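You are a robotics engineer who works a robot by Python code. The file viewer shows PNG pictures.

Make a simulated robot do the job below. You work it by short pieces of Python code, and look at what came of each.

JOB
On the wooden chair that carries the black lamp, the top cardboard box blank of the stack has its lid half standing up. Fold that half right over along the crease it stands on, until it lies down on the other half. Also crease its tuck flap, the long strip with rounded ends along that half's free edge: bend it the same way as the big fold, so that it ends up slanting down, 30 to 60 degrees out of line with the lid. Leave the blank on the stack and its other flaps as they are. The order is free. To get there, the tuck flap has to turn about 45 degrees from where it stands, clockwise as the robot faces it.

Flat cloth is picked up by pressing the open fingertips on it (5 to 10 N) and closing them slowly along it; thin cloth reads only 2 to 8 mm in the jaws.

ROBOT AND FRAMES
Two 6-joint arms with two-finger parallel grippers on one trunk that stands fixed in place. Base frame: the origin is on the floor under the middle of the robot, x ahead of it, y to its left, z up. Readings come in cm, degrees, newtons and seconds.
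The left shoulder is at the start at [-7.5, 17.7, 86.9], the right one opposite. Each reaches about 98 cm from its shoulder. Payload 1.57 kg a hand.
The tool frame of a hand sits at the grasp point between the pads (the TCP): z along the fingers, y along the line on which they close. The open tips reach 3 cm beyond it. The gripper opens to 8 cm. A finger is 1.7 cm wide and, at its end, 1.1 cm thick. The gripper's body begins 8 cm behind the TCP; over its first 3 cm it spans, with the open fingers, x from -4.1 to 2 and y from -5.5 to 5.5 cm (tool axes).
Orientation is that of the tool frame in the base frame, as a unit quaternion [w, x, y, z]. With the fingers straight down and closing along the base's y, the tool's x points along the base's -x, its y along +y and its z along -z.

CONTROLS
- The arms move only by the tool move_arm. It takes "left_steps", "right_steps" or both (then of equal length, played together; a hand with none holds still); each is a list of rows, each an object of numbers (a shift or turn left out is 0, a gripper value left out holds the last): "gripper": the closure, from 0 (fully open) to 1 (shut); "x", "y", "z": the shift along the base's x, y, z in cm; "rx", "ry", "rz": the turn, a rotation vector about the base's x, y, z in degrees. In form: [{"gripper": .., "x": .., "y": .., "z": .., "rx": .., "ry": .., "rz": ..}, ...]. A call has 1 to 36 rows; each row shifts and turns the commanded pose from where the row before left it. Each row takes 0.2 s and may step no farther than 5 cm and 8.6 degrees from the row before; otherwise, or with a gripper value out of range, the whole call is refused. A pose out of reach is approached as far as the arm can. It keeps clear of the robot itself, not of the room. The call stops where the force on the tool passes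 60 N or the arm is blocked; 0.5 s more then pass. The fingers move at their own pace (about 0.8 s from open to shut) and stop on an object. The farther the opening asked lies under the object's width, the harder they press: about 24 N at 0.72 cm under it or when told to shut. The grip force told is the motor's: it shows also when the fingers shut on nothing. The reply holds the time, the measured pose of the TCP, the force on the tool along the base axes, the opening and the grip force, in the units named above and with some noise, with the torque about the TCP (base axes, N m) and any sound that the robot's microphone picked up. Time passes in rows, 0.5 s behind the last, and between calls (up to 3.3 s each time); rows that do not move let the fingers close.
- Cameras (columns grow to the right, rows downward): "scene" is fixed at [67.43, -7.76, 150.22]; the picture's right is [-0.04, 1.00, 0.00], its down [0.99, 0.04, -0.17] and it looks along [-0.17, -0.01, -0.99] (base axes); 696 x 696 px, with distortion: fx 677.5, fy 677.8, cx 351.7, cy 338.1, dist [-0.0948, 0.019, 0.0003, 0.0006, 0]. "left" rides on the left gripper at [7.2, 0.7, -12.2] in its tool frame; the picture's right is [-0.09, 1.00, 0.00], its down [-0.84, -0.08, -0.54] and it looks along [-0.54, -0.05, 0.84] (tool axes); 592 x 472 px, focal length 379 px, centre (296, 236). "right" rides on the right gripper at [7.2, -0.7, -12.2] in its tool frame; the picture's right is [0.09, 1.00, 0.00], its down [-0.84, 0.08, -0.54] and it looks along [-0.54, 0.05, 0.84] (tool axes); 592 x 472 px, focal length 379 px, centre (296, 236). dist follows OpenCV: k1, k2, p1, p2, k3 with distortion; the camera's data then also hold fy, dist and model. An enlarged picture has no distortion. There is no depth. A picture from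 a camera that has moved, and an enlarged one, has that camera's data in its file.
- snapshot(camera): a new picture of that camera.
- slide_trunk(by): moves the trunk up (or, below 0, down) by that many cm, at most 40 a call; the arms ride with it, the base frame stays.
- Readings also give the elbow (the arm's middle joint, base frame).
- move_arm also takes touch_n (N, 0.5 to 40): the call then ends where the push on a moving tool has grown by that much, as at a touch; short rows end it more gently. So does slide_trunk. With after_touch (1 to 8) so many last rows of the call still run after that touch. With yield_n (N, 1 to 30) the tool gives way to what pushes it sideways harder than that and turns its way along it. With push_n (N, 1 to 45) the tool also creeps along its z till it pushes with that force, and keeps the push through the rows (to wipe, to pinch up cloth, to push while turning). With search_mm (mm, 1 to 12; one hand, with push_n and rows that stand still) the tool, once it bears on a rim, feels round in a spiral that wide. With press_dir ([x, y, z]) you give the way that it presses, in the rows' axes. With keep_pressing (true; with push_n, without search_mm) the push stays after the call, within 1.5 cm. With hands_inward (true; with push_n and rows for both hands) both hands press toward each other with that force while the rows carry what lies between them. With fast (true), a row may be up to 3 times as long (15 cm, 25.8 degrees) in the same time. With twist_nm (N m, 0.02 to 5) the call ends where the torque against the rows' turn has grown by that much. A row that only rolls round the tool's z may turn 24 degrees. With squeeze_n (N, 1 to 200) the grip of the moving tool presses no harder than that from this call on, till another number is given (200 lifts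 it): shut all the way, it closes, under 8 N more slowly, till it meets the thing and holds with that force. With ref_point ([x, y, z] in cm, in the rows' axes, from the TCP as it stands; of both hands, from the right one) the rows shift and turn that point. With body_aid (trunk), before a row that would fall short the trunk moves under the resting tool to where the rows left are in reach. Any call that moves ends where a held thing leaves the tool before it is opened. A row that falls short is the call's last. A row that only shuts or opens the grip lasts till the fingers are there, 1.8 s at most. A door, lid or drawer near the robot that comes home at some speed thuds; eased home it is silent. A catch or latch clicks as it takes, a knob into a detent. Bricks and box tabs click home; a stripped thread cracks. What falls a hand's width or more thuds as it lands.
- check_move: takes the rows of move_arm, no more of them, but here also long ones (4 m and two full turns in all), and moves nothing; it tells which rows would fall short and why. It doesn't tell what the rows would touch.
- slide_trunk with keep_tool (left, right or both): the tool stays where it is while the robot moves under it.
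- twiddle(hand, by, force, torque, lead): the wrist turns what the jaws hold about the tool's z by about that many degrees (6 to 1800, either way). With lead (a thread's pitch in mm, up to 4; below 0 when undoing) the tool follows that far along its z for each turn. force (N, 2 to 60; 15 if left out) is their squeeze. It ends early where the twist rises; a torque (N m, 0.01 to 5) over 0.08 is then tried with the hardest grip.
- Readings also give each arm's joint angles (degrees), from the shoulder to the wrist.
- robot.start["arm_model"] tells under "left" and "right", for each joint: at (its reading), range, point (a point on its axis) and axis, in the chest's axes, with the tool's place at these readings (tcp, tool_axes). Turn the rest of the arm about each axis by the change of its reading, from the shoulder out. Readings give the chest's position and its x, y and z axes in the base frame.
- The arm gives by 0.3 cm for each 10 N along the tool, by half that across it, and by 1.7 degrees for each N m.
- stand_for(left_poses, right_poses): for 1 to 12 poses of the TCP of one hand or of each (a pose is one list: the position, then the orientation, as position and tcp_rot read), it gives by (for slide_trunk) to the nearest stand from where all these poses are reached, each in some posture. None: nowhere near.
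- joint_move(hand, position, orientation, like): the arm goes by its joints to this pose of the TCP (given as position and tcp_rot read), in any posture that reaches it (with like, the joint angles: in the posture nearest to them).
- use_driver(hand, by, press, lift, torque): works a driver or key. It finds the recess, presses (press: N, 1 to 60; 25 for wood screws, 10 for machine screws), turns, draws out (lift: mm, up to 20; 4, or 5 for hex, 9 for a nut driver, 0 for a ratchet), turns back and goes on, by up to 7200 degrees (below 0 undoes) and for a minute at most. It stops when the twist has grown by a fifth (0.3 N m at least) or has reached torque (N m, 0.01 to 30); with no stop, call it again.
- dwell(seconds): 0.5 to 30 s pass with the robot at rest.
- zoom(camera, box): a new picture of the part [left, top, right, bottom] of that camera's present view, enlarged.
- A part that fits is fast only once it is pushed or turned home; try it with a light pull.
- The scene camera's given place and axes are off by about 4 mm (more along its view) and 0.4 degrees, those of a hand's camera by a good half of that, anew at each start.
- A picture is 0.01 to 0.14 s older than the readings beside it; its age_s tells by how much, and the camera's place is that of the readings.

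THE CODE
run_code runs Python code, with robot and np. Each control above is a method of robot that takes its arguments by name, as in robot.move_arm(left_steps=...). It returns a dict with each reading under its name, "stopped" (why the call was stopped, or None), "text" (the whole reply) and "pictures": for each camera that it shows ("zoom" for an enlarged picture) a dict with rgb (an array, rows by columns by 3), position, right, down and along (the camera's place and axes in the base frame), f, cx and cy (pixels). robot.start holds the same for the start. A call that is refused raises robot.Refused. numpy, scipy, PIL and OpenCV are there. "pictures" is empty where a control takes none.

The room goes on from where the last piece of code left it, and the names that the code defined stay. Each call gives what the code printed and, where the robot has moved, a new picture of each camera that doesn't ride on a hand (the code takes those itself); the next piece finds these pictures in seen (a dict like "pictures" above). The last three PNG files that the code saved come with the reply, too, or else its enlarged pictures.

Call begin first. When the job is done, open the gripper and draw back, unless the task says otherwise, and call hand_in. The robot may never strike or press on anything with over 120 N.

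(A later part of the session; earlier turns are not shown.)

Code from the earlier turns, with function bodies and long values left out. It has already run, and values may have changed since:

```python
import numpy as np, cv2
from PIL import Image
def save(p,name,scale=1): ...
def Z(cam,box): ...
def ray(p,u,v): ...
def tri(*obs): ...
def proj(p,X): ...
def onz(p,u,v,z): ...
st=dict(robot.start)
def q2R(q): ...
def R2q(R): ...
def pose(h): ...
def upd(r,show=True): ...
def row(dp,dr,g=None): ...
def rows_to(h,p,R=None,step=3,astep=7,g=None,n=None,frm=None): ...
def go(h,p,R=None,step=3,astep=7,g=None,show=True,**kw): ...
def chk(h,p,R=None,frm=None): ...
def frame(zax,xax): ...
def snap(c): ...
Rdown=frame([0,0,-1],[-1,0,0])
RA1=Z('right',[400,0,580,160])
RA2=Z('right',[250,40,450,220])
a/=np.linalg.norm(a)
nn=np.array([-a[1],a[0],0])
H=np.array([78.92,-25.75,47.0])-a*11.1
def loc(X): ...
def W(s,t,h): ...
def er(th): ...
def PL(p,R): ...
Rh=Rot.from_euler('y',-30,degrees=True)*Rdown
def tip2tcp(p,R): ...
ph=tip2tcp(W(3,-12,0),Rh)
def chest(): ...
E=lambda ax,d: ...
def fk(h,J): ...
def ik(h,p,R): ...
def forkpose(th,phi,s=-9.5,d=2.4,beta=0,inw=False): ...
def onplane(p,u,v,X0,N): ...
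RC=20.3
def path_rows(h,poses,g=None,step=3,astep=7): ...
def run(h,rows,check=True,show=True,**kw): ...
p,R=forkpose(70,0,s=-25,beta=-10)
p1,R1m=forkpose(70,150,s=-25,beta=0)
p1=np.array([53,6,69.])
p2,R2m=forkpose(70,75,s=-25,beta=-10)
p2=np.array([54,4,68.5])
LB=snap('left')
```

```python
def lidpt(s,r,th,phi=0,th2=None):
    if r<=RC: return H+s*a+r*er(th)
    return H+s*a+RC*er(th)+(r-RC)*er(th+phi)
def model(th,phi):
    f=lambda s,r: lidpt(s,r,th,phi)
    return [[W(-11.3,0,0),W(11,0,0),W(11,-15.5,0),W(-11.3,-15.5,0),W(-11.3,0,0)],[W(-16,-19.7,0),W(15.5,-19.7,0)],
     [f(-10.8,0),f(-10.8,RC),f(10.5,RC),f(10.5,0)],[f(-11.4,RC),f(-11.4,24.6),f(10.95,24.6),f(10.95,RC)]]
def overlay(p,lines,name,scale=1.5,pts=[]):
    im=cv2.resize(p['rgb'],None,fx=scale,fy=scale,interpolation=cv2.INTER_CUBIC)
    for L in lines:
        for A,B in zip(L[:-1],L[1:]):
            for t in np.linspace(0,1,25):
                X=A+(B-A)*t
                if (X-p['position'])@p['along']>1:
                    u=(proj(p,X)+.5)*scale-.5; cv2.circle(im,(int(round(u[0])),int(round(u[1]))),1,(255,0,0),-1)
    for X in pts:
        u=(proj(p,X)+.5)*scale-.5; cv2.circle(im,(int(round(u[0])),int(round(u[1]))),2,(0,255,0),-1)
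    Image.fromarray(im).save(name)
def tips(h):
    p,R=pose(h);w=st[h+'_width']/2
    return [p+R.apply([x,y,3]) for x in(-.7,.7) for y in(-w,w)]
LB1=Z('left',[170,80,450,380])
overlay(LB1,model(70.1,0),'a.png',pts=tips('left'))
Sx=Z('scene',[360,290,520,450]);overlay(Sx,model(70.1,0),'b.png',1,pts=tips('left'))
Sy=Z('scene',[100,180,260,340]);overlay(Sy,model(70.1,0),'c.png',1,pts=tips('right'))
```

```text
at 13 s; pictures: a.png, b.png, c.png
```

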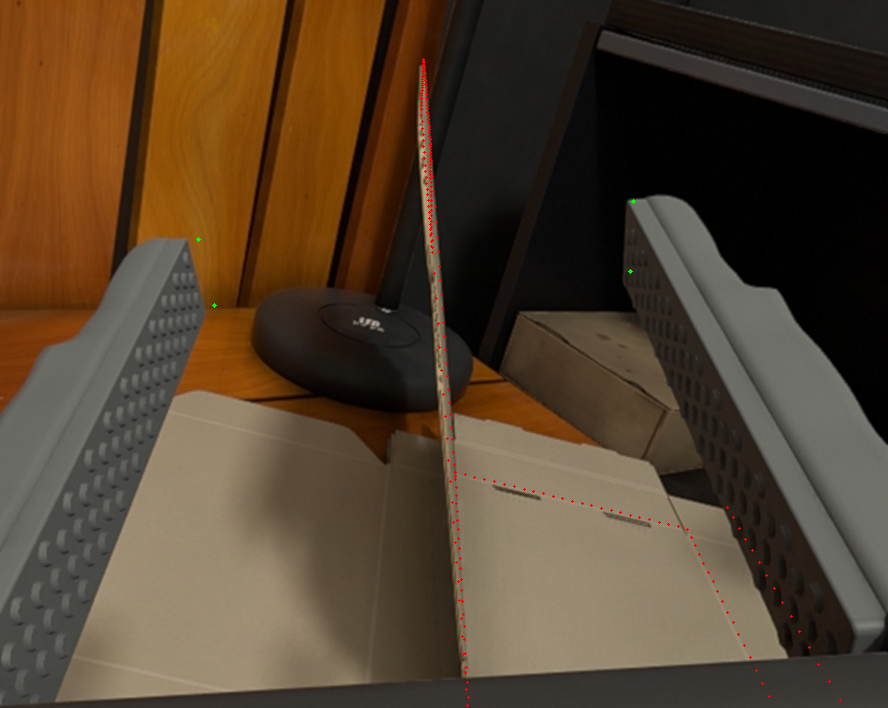

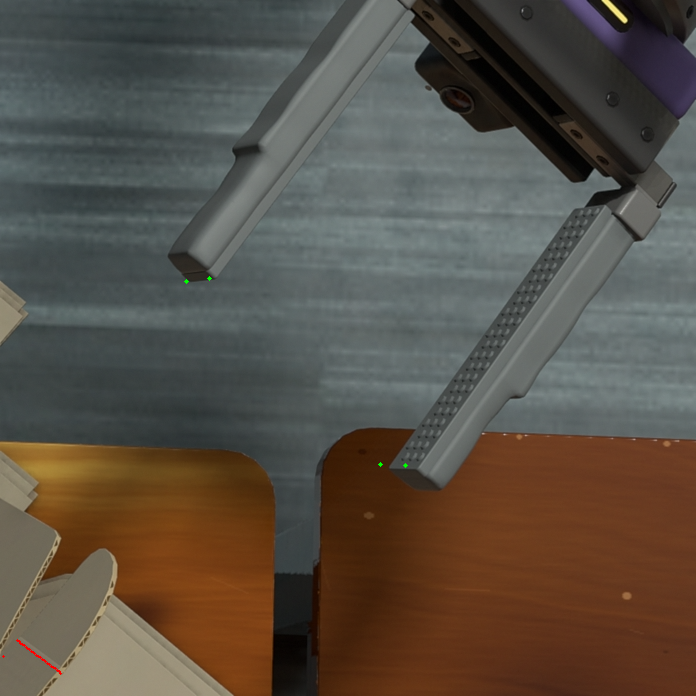

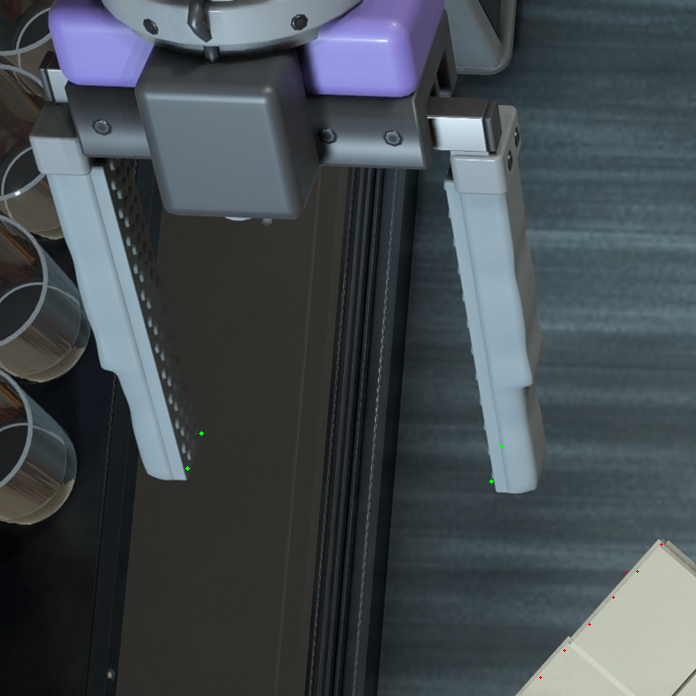

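```python
Rh=E('y',-35)*Rdown
ph=tip2tcp(W(5,-12.5,0.5),Rh);print(ph,ik('right',ph,Rh))
r=run('right',path_rows('right',[(np.array([55,-30,68.]),Rh),(ph+[0,0,2.5],Rh)],g=1))
r=upd(robot.dwell(seconds=1))
r=run('right',[row([0,0,-0.3],[0,0,0]) for _ in range(12)],touch_n=3)
print(r['text'])
RB=snap('right');save(RB,'a.png',1.5)
```

```text
[ 64.64 -31.73  49.96] [array([ 14.,  44.,   0., 124.,  15.,  43., -20.]), array([  14.,   44.,    0.,  124., -165.,  -43.,  160.])]
t 15.5 stopped None
  left [55.56, 2.85, 68.21] [0.355, 0.64, -0.082, 0.677] F [-0.4, 0.3, 0.3] T [0.04, 0.0, 0.01] w 7.99 0.1 [-2.9, 35.7, 0.0, 150.9, 124.0, 39.4, 74.4]
  right [64.76, -31.85, 52.28] [0.303, 0.001, 0.953, -0.003] F [0.5, -0.3, 0.4] T [0.01, 0.01, -0.02] w 0.0 18.8 [13.7, 41.1, 0.0, 121.9, 15.1, 42.6, -20.4]
t 16.5 stopped None
  left [55.65, 2.9, 68.14] [0.355, 0.64, -0.082, 0.677] F [0.8, -0.4, 0.4] T [0.01, -0.03, 0.01] w 7.99 0.0 [-2.9, 35.7, 0.0, 150.9, 124.0, 39.4, 74.4]
  right [64.76, -31.85, 52.31] [0.303, 0.001, 0.953, -0.003] F [0.4, 0.4, 0.0] T [-0.03, 0.03, 0.02] w 0.0 18.5 [13.7, 41.1, 0.0, 121.9, 15.1, 42.6, -20.3]
t 19.1 stopped stopped in row 11 (right hand): the force on the tool changed by as much as was asked; the commanded pose now lies on the row's line, as far along as the tool got
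  left [55.65, 2.9, 68.15] [0.355, 0.64, -0.082, 0.677] F [1.0, -0.2, 0.2] T [0.02, 0.02, 0.02] w 7.99 0.1 [-2.9, 35.7, 0.0, 151.0, 124.0, 39.4, 74.4]
  right [64.65, -31.78, 49.68] [0.303, 0.001, 0.953, -0.003] F [-0.4, 0.7, 0.8] T [0.0, 0.0, 0.04] w 0.0 18.6 [13.5, 44.2, 0.0, 124.8, 14.9, 42.5, -20.1]
time: 19.1
left_position: [55.65, 2.9, 68.15]
left_tcp_rot: [0.355, 0.64, -0.082, 0.677]
left_contact_force: [1.0, -0.2, 0.2]
left_wrist_torque: [0.02, 0.02, 0.02]
left_width: 7.99
left_grip_force: 0.1
left_joint angles: [-2.9, 35.7, 0.0, 151.0, 124.0, 39.4, 74.4]
left_elbow: [19.78, 16.74, 97.55]
right_position: [64.65, -31.78, 49.68]
right_tcp_rot: [0.303, 0.001, 0.953, -0.003]
right_contact_force: [-0.4, 0.7, 0.8]
right_wrist_torque: [0.0, 0.0, 0.04]
right_width: 0.0
right_grip_force: 18.6
right_joint angles: [13.5, 44.2, 0.0, 124.8, 14.9, 42.5, -20.1]
right_elbow: [22.23, -23.21, 93.55]
right joints allow a turn about the tool's z of: [190.0, -150.0]
trunk travel left (down, up): [-4.0, 28.8]
chest position: [-9.16, -0.02, 75.94]
chest axes: [[0.9709, 0.0, -0.2396], [0.0, 1.0, 0.0], [0.2396, 0.0, 0.9709]]
stopped in row 11 (right hand): the force on the tool changed by as much as was asked; the commanded pose now lies on the row's line, as far along as the tool got
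at 19 s; pictures: scene, a.png
```

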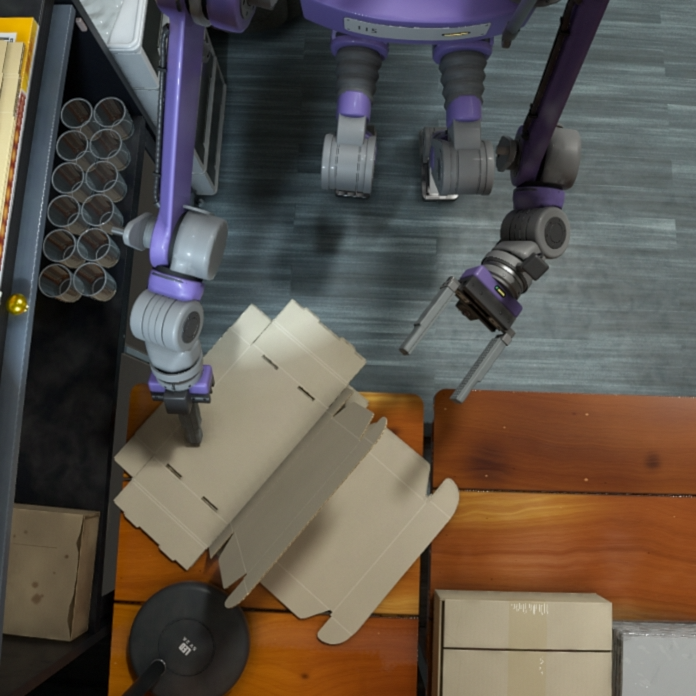

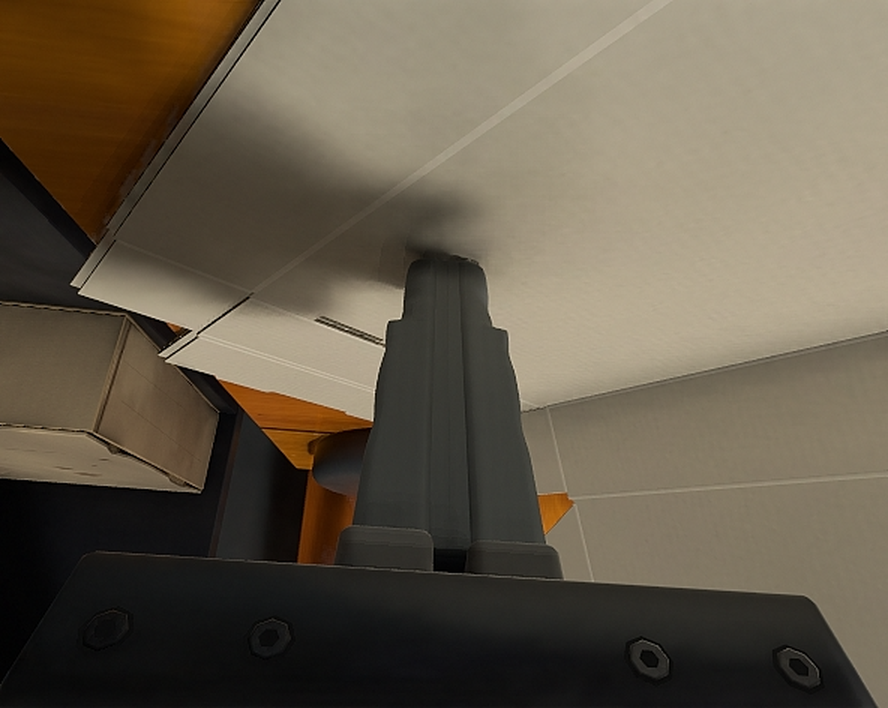

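```python
Z3=[0,0,0]
r=upd(robot.move_arm(right_steps=[row(Z3,Z3) for _ in range(8)],push_n=8,press_dir=[0,0,-1],keep_pressing=True));print(r['text'][-400:])
H0=H.copy();H=H0+np.array([0,0,-0.15])
r=run('left',path_rows('left',[forkpose(70,0,s=-21,beta=-10)],g=0.65,step=1))
r=run('left',path_rows('left',[forkpose(70,0,s=-9.5,beta=-10)],step=1),touch_n=4)
LB=snap('left');save(LB,'a.png',1.5)
Sx=Z('scene',[320,350,440,470]);save(Sx,'b.png')
```

```text
t 20.9 stopped None
  left [55.62, 2.92, 68.17] [0.355, 0.64, -0.082, 0.677] F [0.0, 0.4, 0.5] T [0.02, 0.0, -0.01] w 7.99 0.0 [-2.9, 35.7, 0.0, 151.0, 124.0, 39.4, 74.4]
  right [64.64, -31.8, 49.65] [0.304, 0.001, 0.953, 0.002] F [0.9, -0.4, 7.9] T [-0.03, -0.12, 0.01] w 0.0 18.9 [13.7, 44.4, 0.0, 124.8, 15.5, 42.6, -20.3]
st_torque: [-0.03, -0.12, 0.01]
right_width: 0.0
right_grip_force: 18.9
right_joint angles: [13.7, 44.4, 0.0, 124.8, 15.5, 42.6, -20.3]
right_elbow: [22.47, -23.2, 93.15]
right joints allow a turn about the tool's z of: [190.0, -150.0]
trunk travel left (down, up): [-4.0, 28.8]
chest position: [-9.2, -0.0, 75.94]
chest axes: [[0.971, -0.0001, -0.2391], [0.0, 1.0, -0.0003], [0.2391, 0.0003, 0.971]]
t 22.1 stopped None
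  left [58.61, 0.26, 68.22] [0.354, 0.64, -0.083, 0.677] F [-0.4, -0.2, 0.3] T [0.0, 0.01, 0.0] w 2.82 0.0 [-5.8, 37.6, 0.0, 146.2, 126.1, 37.2, 71.6]
  right [64.64, -31.8, 49.65] [0.304, 0.002, 0.953, 0.001] F [0.2, 1.0, 7.6] T [-0.01, -0.1, 0.0] w 0.0 18.6 [13.7, 44.3, 0.0, 124.8, 15.5, 42.7, -20.3]
t 27.0 stopped None
  left [67.7, -6.77, 68.21] [0.354, 0.642, -0.082, 0.675] F [0.1, 0.0, -0.9] T [-0.02, -0.03, -0.03] w 2.82 0.1 [-11.8, 45.4, 0.0, 131.4, 131.1, 32.2, 65.4]
  right [64.63, -31.79, 49.65] [0.304, 0.002, 0.953, 0.001] F [1.1, -0.4, 7.2] T [-0.02, -0.09, 0.02] w 0.0 18.7 [13.7, 44.3, 0.0, 124.8, 15.5, 42.7, -20.3]
at 27 s; pictures: scene, a.png, b.png
```

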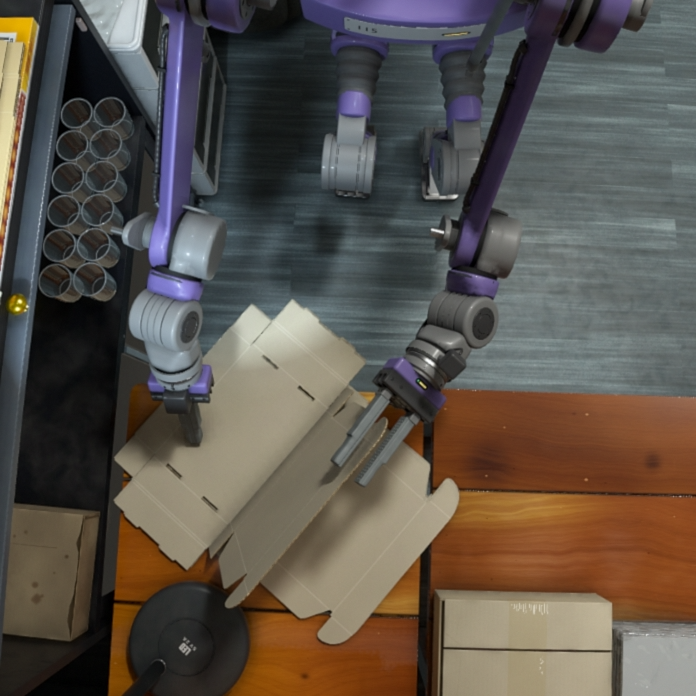

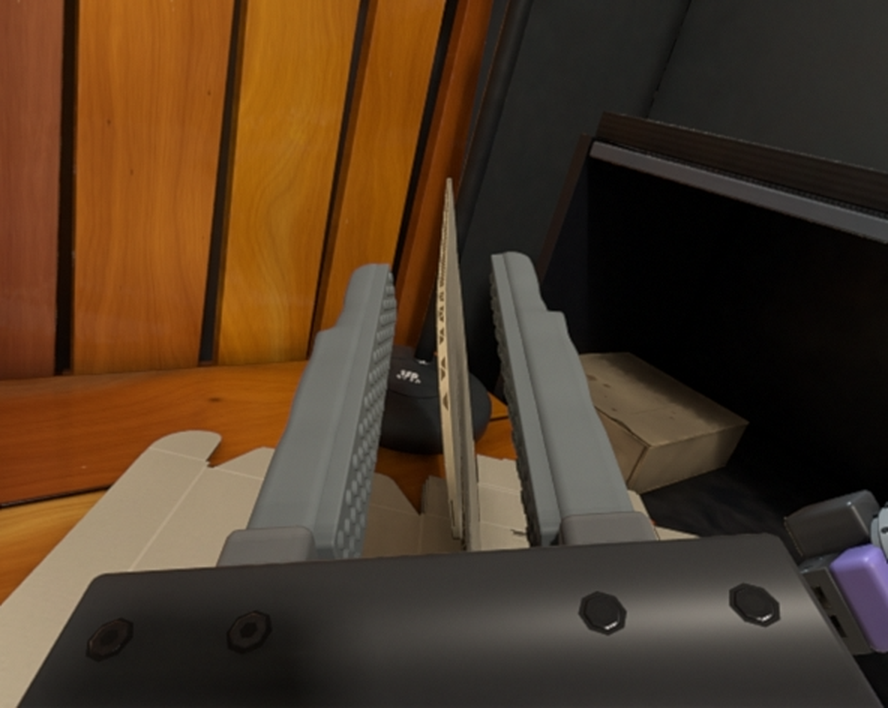

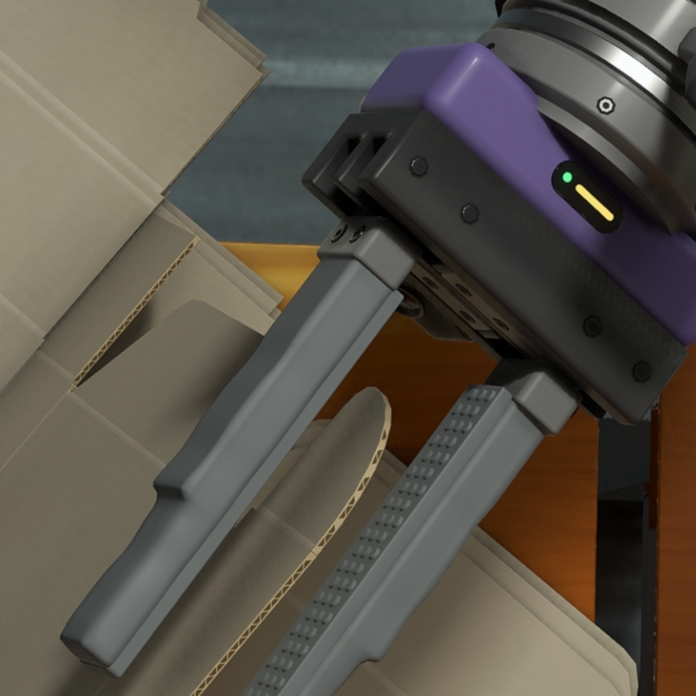

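```python
def FT(h='left',sec=1.0):
    r=upd(robot.dwell(seconds=sec),False)
    F=np.array(r[h+'_contact_force']);T=np.array(r[h+'_wrist_torque'])
    p,R=pose(h);q=loc(p)
    print(h,'loc',q,'F(s,t,h)',np.array([F@a,F@nn,F[2]]),'T',np.array([T@a,T@nn,T[2]]).round(3).tolist(),'w',r[h+'_width'],r[h+'_grip_force'],'| other Fz',r[('right' if h=='left' else 'left')+'_contact_force'][2])
FT()
r=upd(robot.move_arm(left_steps=[row(Z3,Z3,g) for g in(0.8,0.88,0.93,0.96,1,1)],squeeze_n=16),False)
FT()
def fp(th,phi,lift=0,s=-9.5):
    p,R=forkpose(th,phi,s=s,beta=-10);return p+lift*er(th),R
r=run('left',path_rows('left',[fp(70,ph_,0.15+0.15*ph_/70) for ph_ in range(0,31,5)]),show=False)
FT()
LB=snap('left');save(LB,'a.png',1.5)
```

```text
left loc [-9.51  7.85 21.37] F(s,t,h) [-0.17  0.38 -0.5 ] T [0.028, -0.003, 0.01] w 2.82 0.2 | other Fz 7.8
left loc [-9.47  7.67 21.29] F(s,t,h) [-1.28 -0.64 -0.1 ] T [-0.036, -0.003, -0.03] w 0.14 14.7 | other Fz 8.9
left loc [-9.56  6.72 21.73] F(s,t,h) [ 1.39 -0.94 -2.3 ] T [-0.064, -0.064, -0.01] w 0.14 14.3 | other Fz 8.5
at 35 s; pictures: scene, a.png
```

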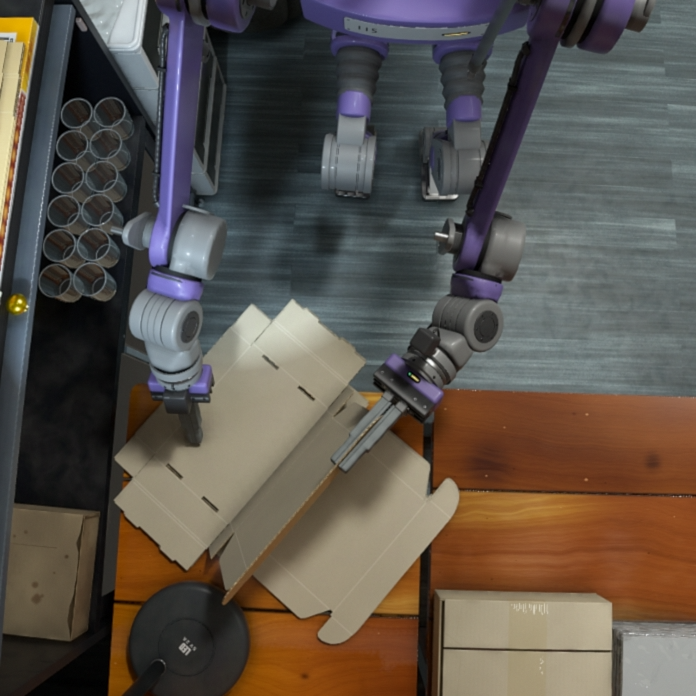

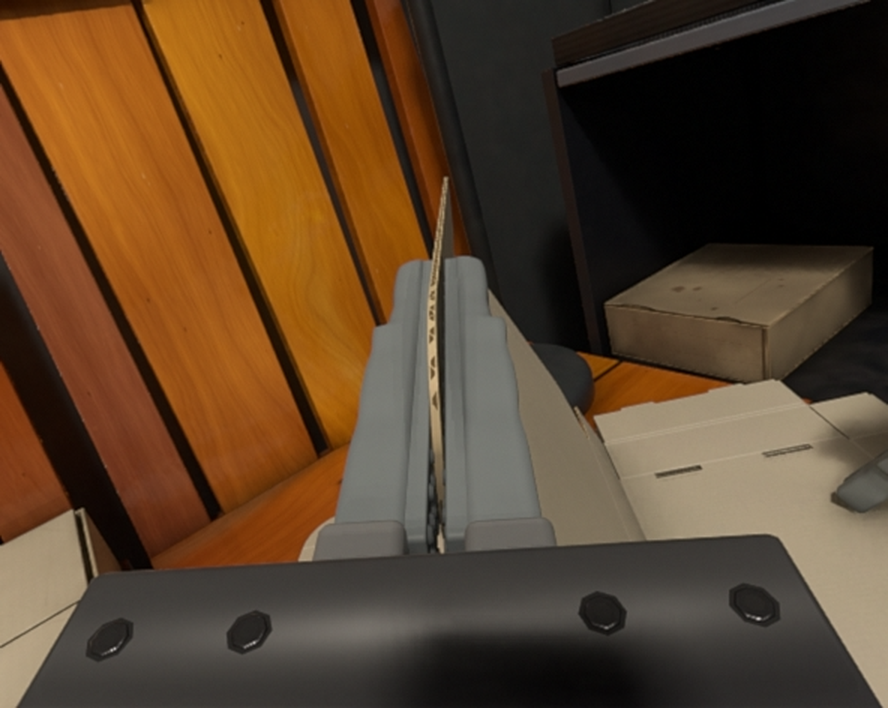

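```python
for rng in([35,40,45],[50,55,58,62]):
    r=run('left',path_rows('left',[fp(70,ph_,0.15) for ph_ in rng]),show=False)
    FT()
LB=snap('left');save(LB,'a.png',1.5)
Sx=Z('scene',[180,380,420,620]);save(Sx,'b.png')
```

```text
left loc [-9.62  6.02 21.28] F(s,t,h) [ 1.07 -1.19 -1.1 ] T [-0.068, 0.15, 0.12] w 0.14 14.4 | other Fz 7.6
left loc [-9.53  5.31 21.03] F(s,t,h) [ 0.97 -0.25 -2.2 ] T [-0.036, -0.003, -0.02] w 0.14 14.9 | other Fz 8.2
at 39 s; pictures: scene, a.png, b.png
```

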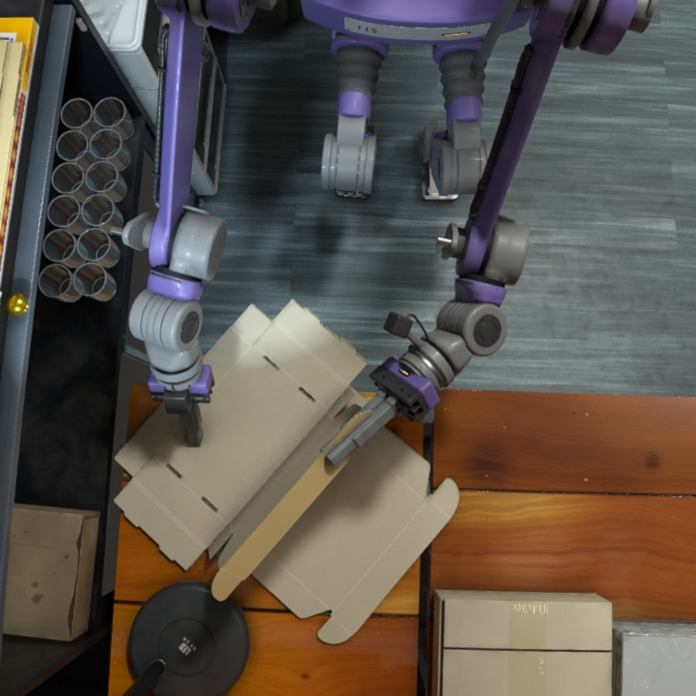

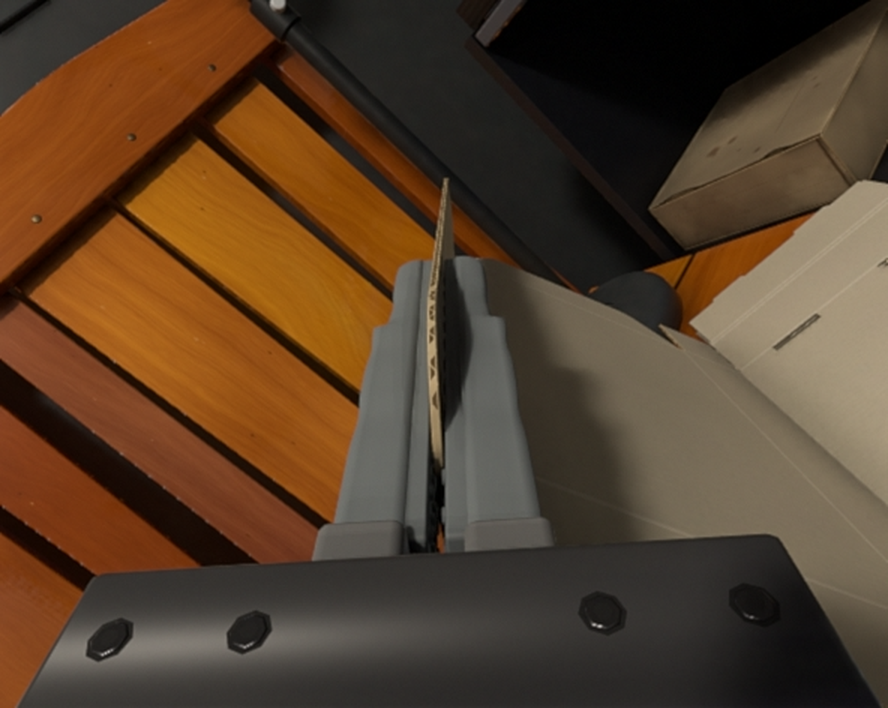

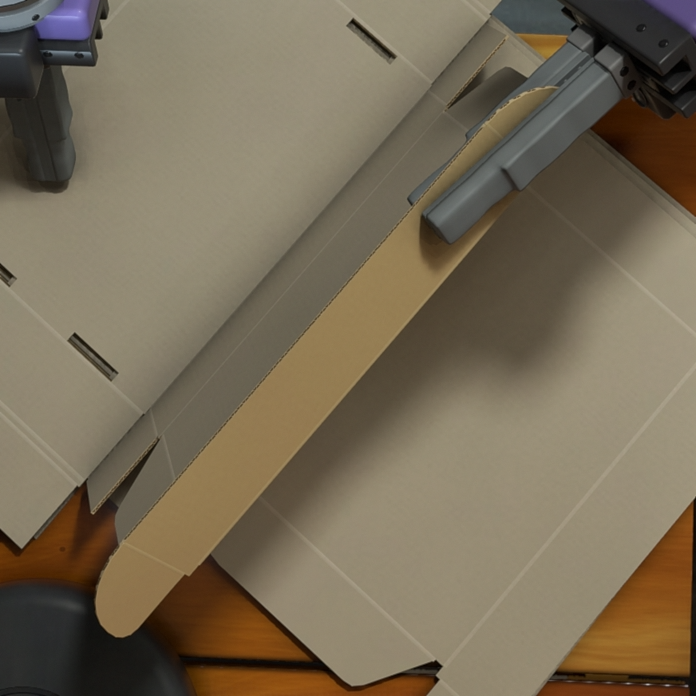

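```python
r=run('left',path_rows('left',[fp(70,ph_,0.1) for ph_ in (58,54,50)]),show=False)
r=upd(robot.move_arm(left_steps=[row(Z3,Z3,g) for g in(0.93,0.85,0.75,0.6,0.55,0.55)]),False)
FT(sec=3)
LB=Z('left',[150,80,480,400]);save(LB,'a.png',1.5)
Sx=Z('scene',[180,380,420,620]);save(Sx,'b.png')
Sz=Z('scene',[190,520,290,620]);save(Sz,'c.png')
```

```text
left loc [-9.36  5.8  21.44] F(s,t,h) [-0.92  0.03  0.3 ] T [0.008, 0.006, 0.03] w 3.55 0.0 | other Fz 7.7
at 45 s; pictures: scene, a.png, b.png, c.png
```

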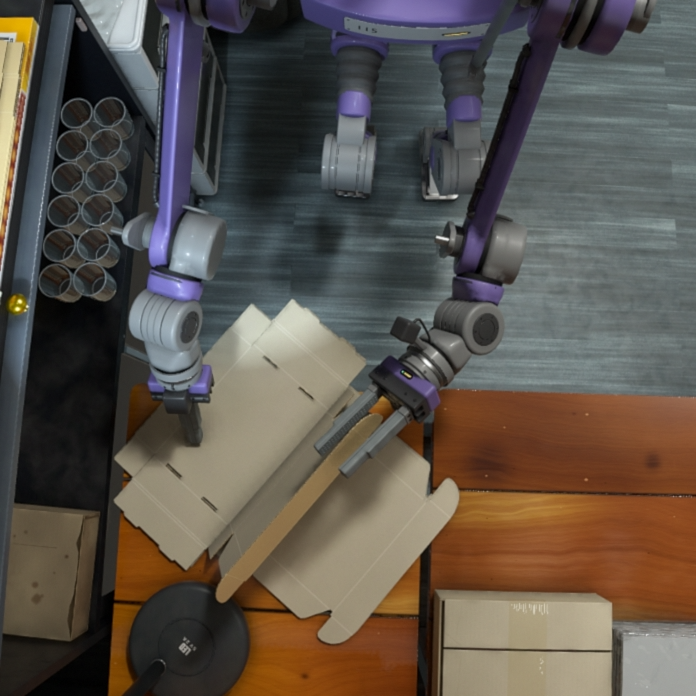

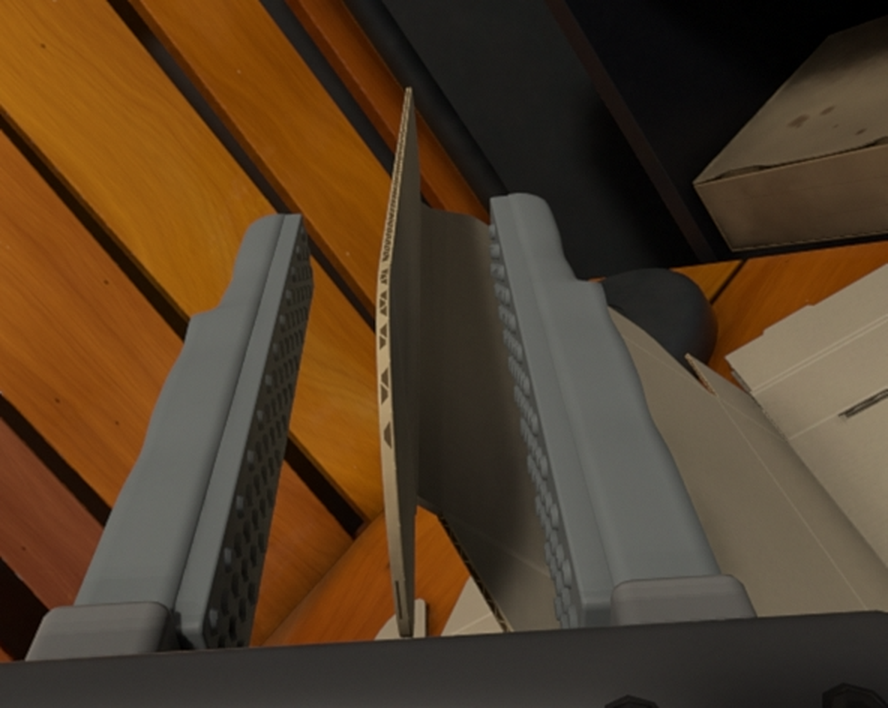

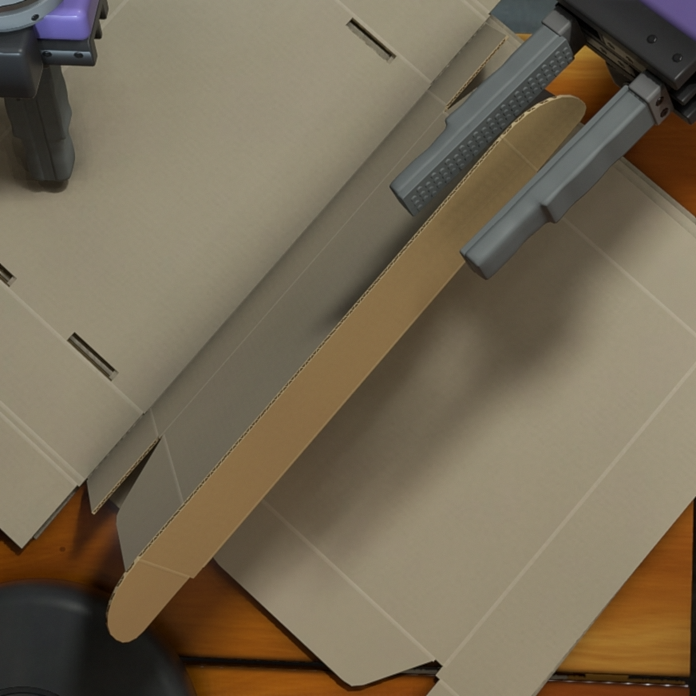

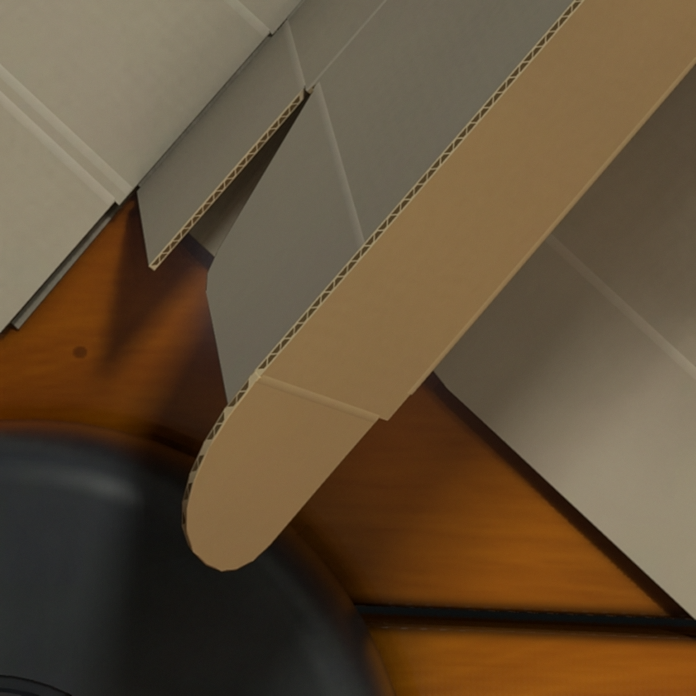

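```python
def ons(p,u,v,s): return loc(onplane(p,u,v,H+s*a,a))
def ang(A,B): d=B-A;return round(float(np.degrees(np.arctan2(d[2],d[1]))%360),1),round(float(np.hypot(d[1],d[2])),2)
A=ons(Sz,381,417,10.93);B=ons(Sz,259,376,10.93);print(A,B,ang(A,B))
# by length: edge on a 4.3 cm circle round the crease
def fitphi(p,uv,s,th):
    best=min((np.linalg.norm(proj(p,lidpt(s,24.6,th,f)+[0,0,.15])-uv),f) for f in np.arange(0,90,.5));return best
print(fitphi(Sz,np.array([258,374]),10.95,70.1),fitphi(Sx,np.array([503,137]),-11.42,70.1))
overlay(LB,model(70.1,40),'a.png')
```

```text
[10.93  7.25 19.57] [10.93  5.21 23.2 ] (119.3, 4.17)
(np.float64(1.5196812157704815), np.float64(44.0)) (np.float64(2.4457829769293347), np.float64(42.5))
at 45 s; pictures: a.png
```

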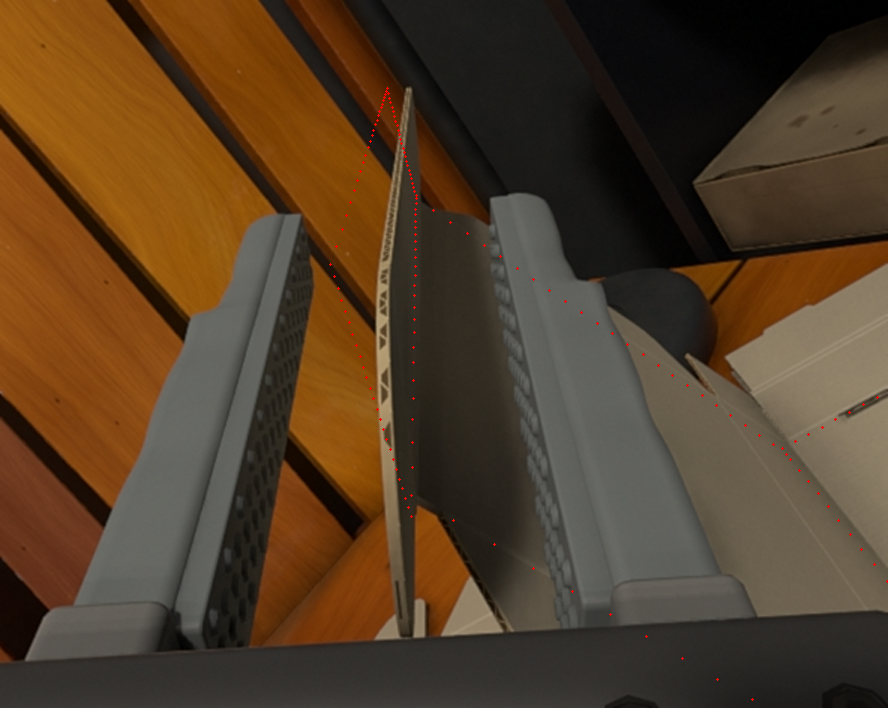

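```python
r=run('left',path_rows('left',[fp(70,47)],g=0.8)+[row(Z3,Z3,0.91)]*3,show=False)
r=run('left',path_rows('left',[fp(th,47) for th in np.arange(72.5,105.1,2.5)]),show=False)
FT()
LB=snap('left');overlay(LB,model(105,47),'a.png')
Sx=Z('scene',[100,290,440,630]);overlay(Sx,model(105,47),'b.png',1.3)
RB=snap('right');overlay(RB,model(105,47),'c.png')
```

```text
left loc [-9.46 -7.42 20.68] F(s,t,h) [ 0.44 -0.55  0.2 ] T [-0.017, 0.038, 0.02] w 0.72 0.1 | other Fz 7.4
at 51 s; pictures: scene, a.png, b.png, c.png
```

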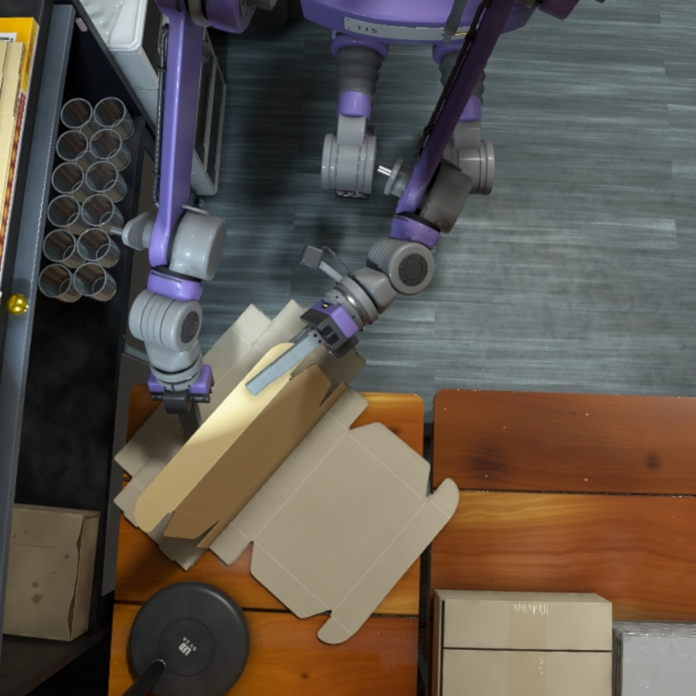

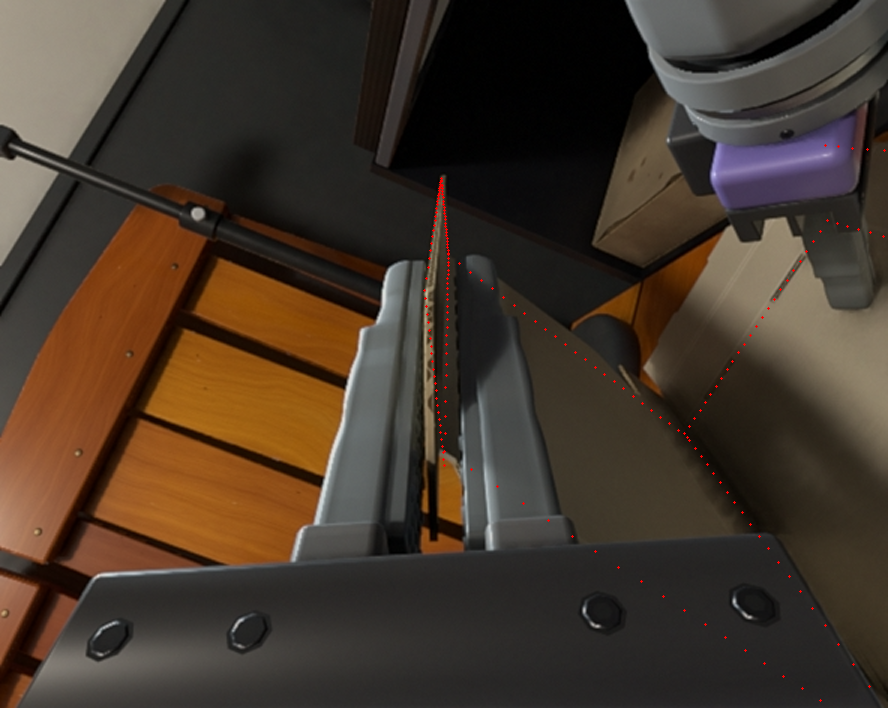

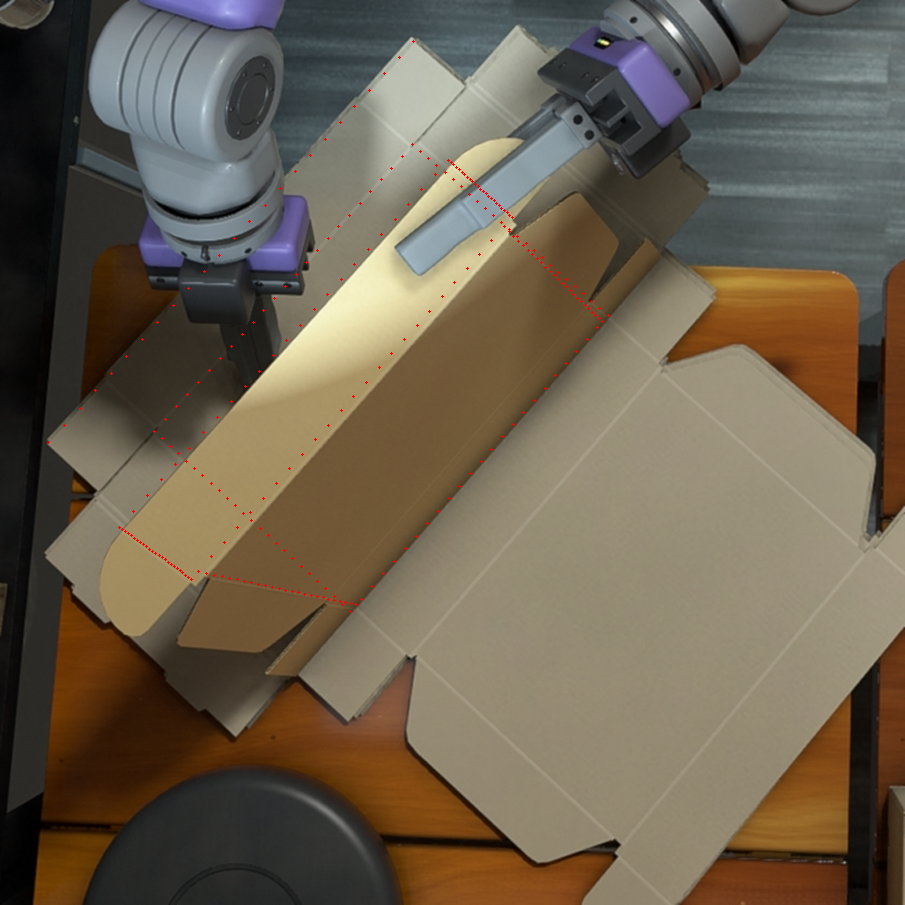

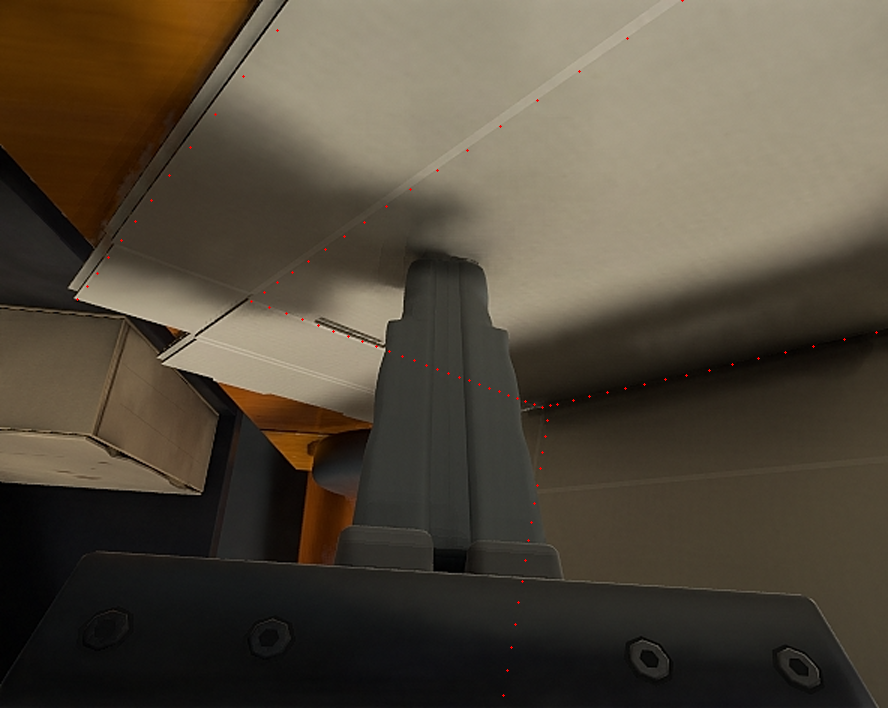

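```python
p,R=pose('right')
r=run('right',path_rows('right',[(p+[-0.3,0,1.5],Rh),(np.array([56,-32,62.]),Rh),(np.array([48,-31,76.]),Rh),(np.array([46,-30,84.]),Rh)],step=2))
r=run('left',path_rows('left',[fp(th,47) for th in np.arange(107,125.1,2)]),show=False)
FT()
LB=snap('left');overlay(LB,model(125,47),'a.png')
Sx=Z('scene',[70,290,410,630]);overlay(Sx,model(125,47),'b.png',1.3)
```

```text
t 55.8 stopped None
  left [58.24, -18.77, 67.5] [-0.096, 0.39, -0.557, 0.727] F [-0.3, -0.9, -0.3] T [0.0, 0.0, 0.01] w 0.72 0.1 [-21.9, 41.3, 0.0, 136.7, 117.7, 30.1, -7.4]
  right [46.0, -30.2, 83.73] [0.299, -0.004, 0.954, -0.001] F [-0.3, 0.4, -0.1] T [-0.02, 0.01, 0.05] w 0.0 18.9 [21.2, -11.9, 0.0, 86.9, 22.4, 45.6, -30.9]
left loc [ -9.54 -14.06  16.81] F(s,t,h) [-0.02 -0.14 -0.3 ] T [-0.02, 0.009, 0.03] w 0.72 0.1 | other Fz -0.1
at 59 s; pictures: scene, a.png, b.png
```

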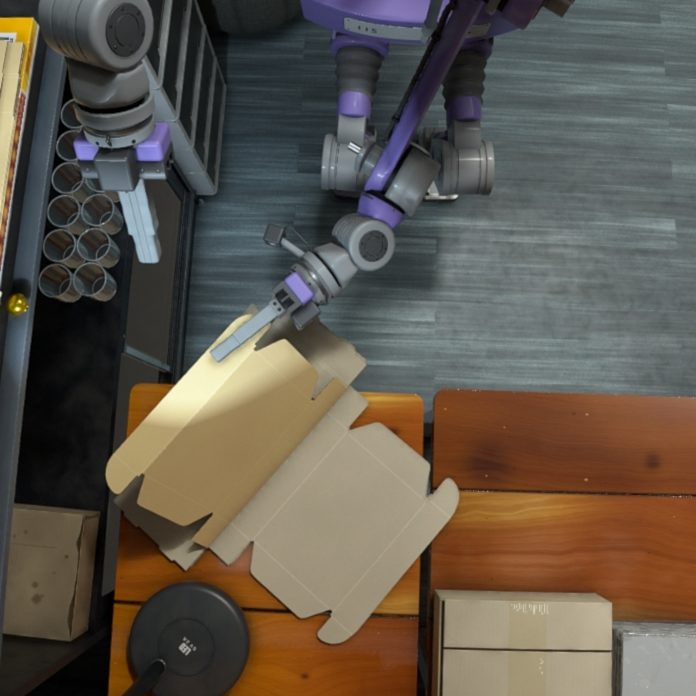

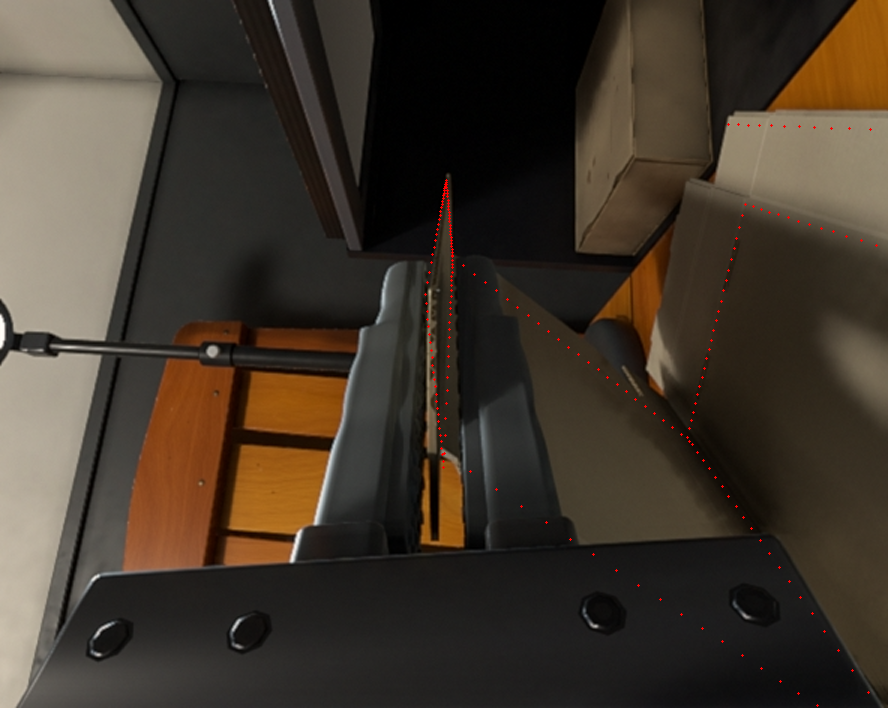

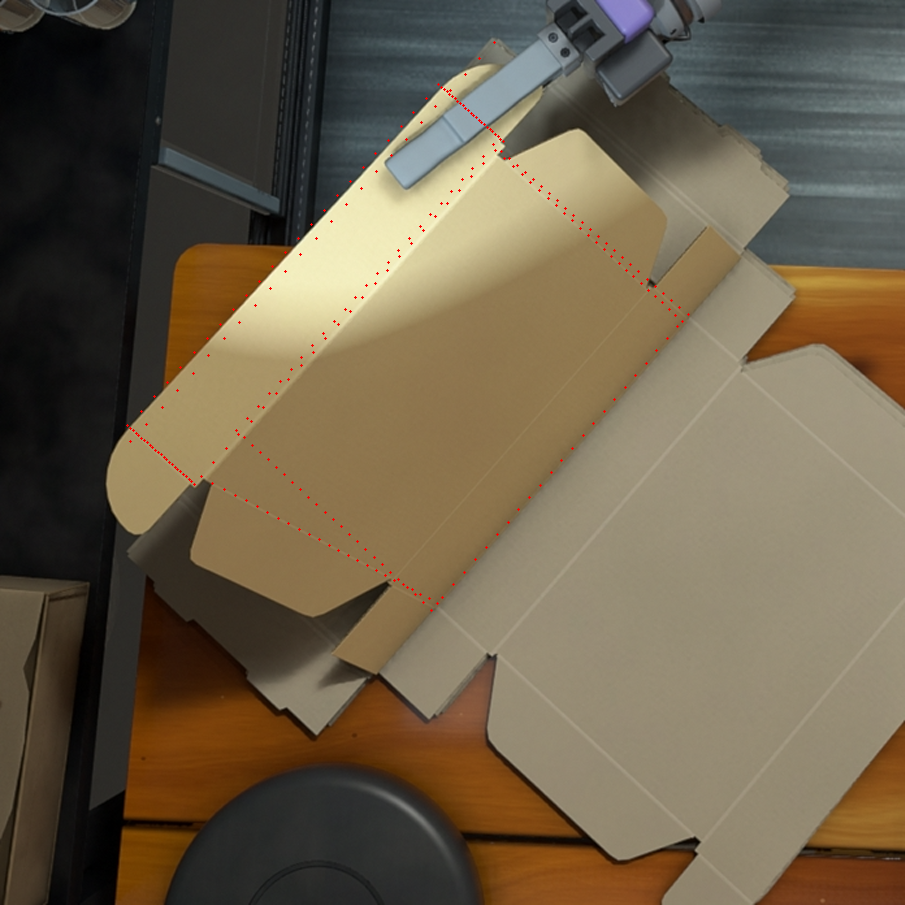

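```python
r=run('left',path_rows('left',[fp(th,47) for th in np.arange(127.5,160.1,2.5)]),touch_n=5)
FT()
LB=snap('left');overlay(LB,model(160,47),'a.png')
Sx=Z('scene',[70,250,410,590]);overlay(Sx,model(160,47),'b.png',1.3)
```

```text
t 65.2 stopped None
  left [49.59, -29.55, 52.76] [0.385, -0.102, 0.73, -0.556] F [0.0, -0.2, -0.8] T [0.0, 0.0, 0.04] w 0.72 0.1 [-34.8, 58.8, 0.0, 151.6, 109.8, 13.2, -56.1]
  right [46.03, -30.2, 83.68] [0.3, -0.005, 0.954, -0.001] F [-0.6, 0.3, 0.2] T [0.01, -0.01, -0.01] w 0.0 18.9 [21.2, -11.9, 0.0, 87.0, 22.4, 45.5, -30.9]
left loc [ -9.48 -21.24   5.92] F(s,t,h) [ 0.05 -0.22  0.3 ] T [-0.003, -0.028, -0.01] w 0.72 0.1 | other Fz 0.2
at 66 s; pictures: scene, a.png, b.png
```

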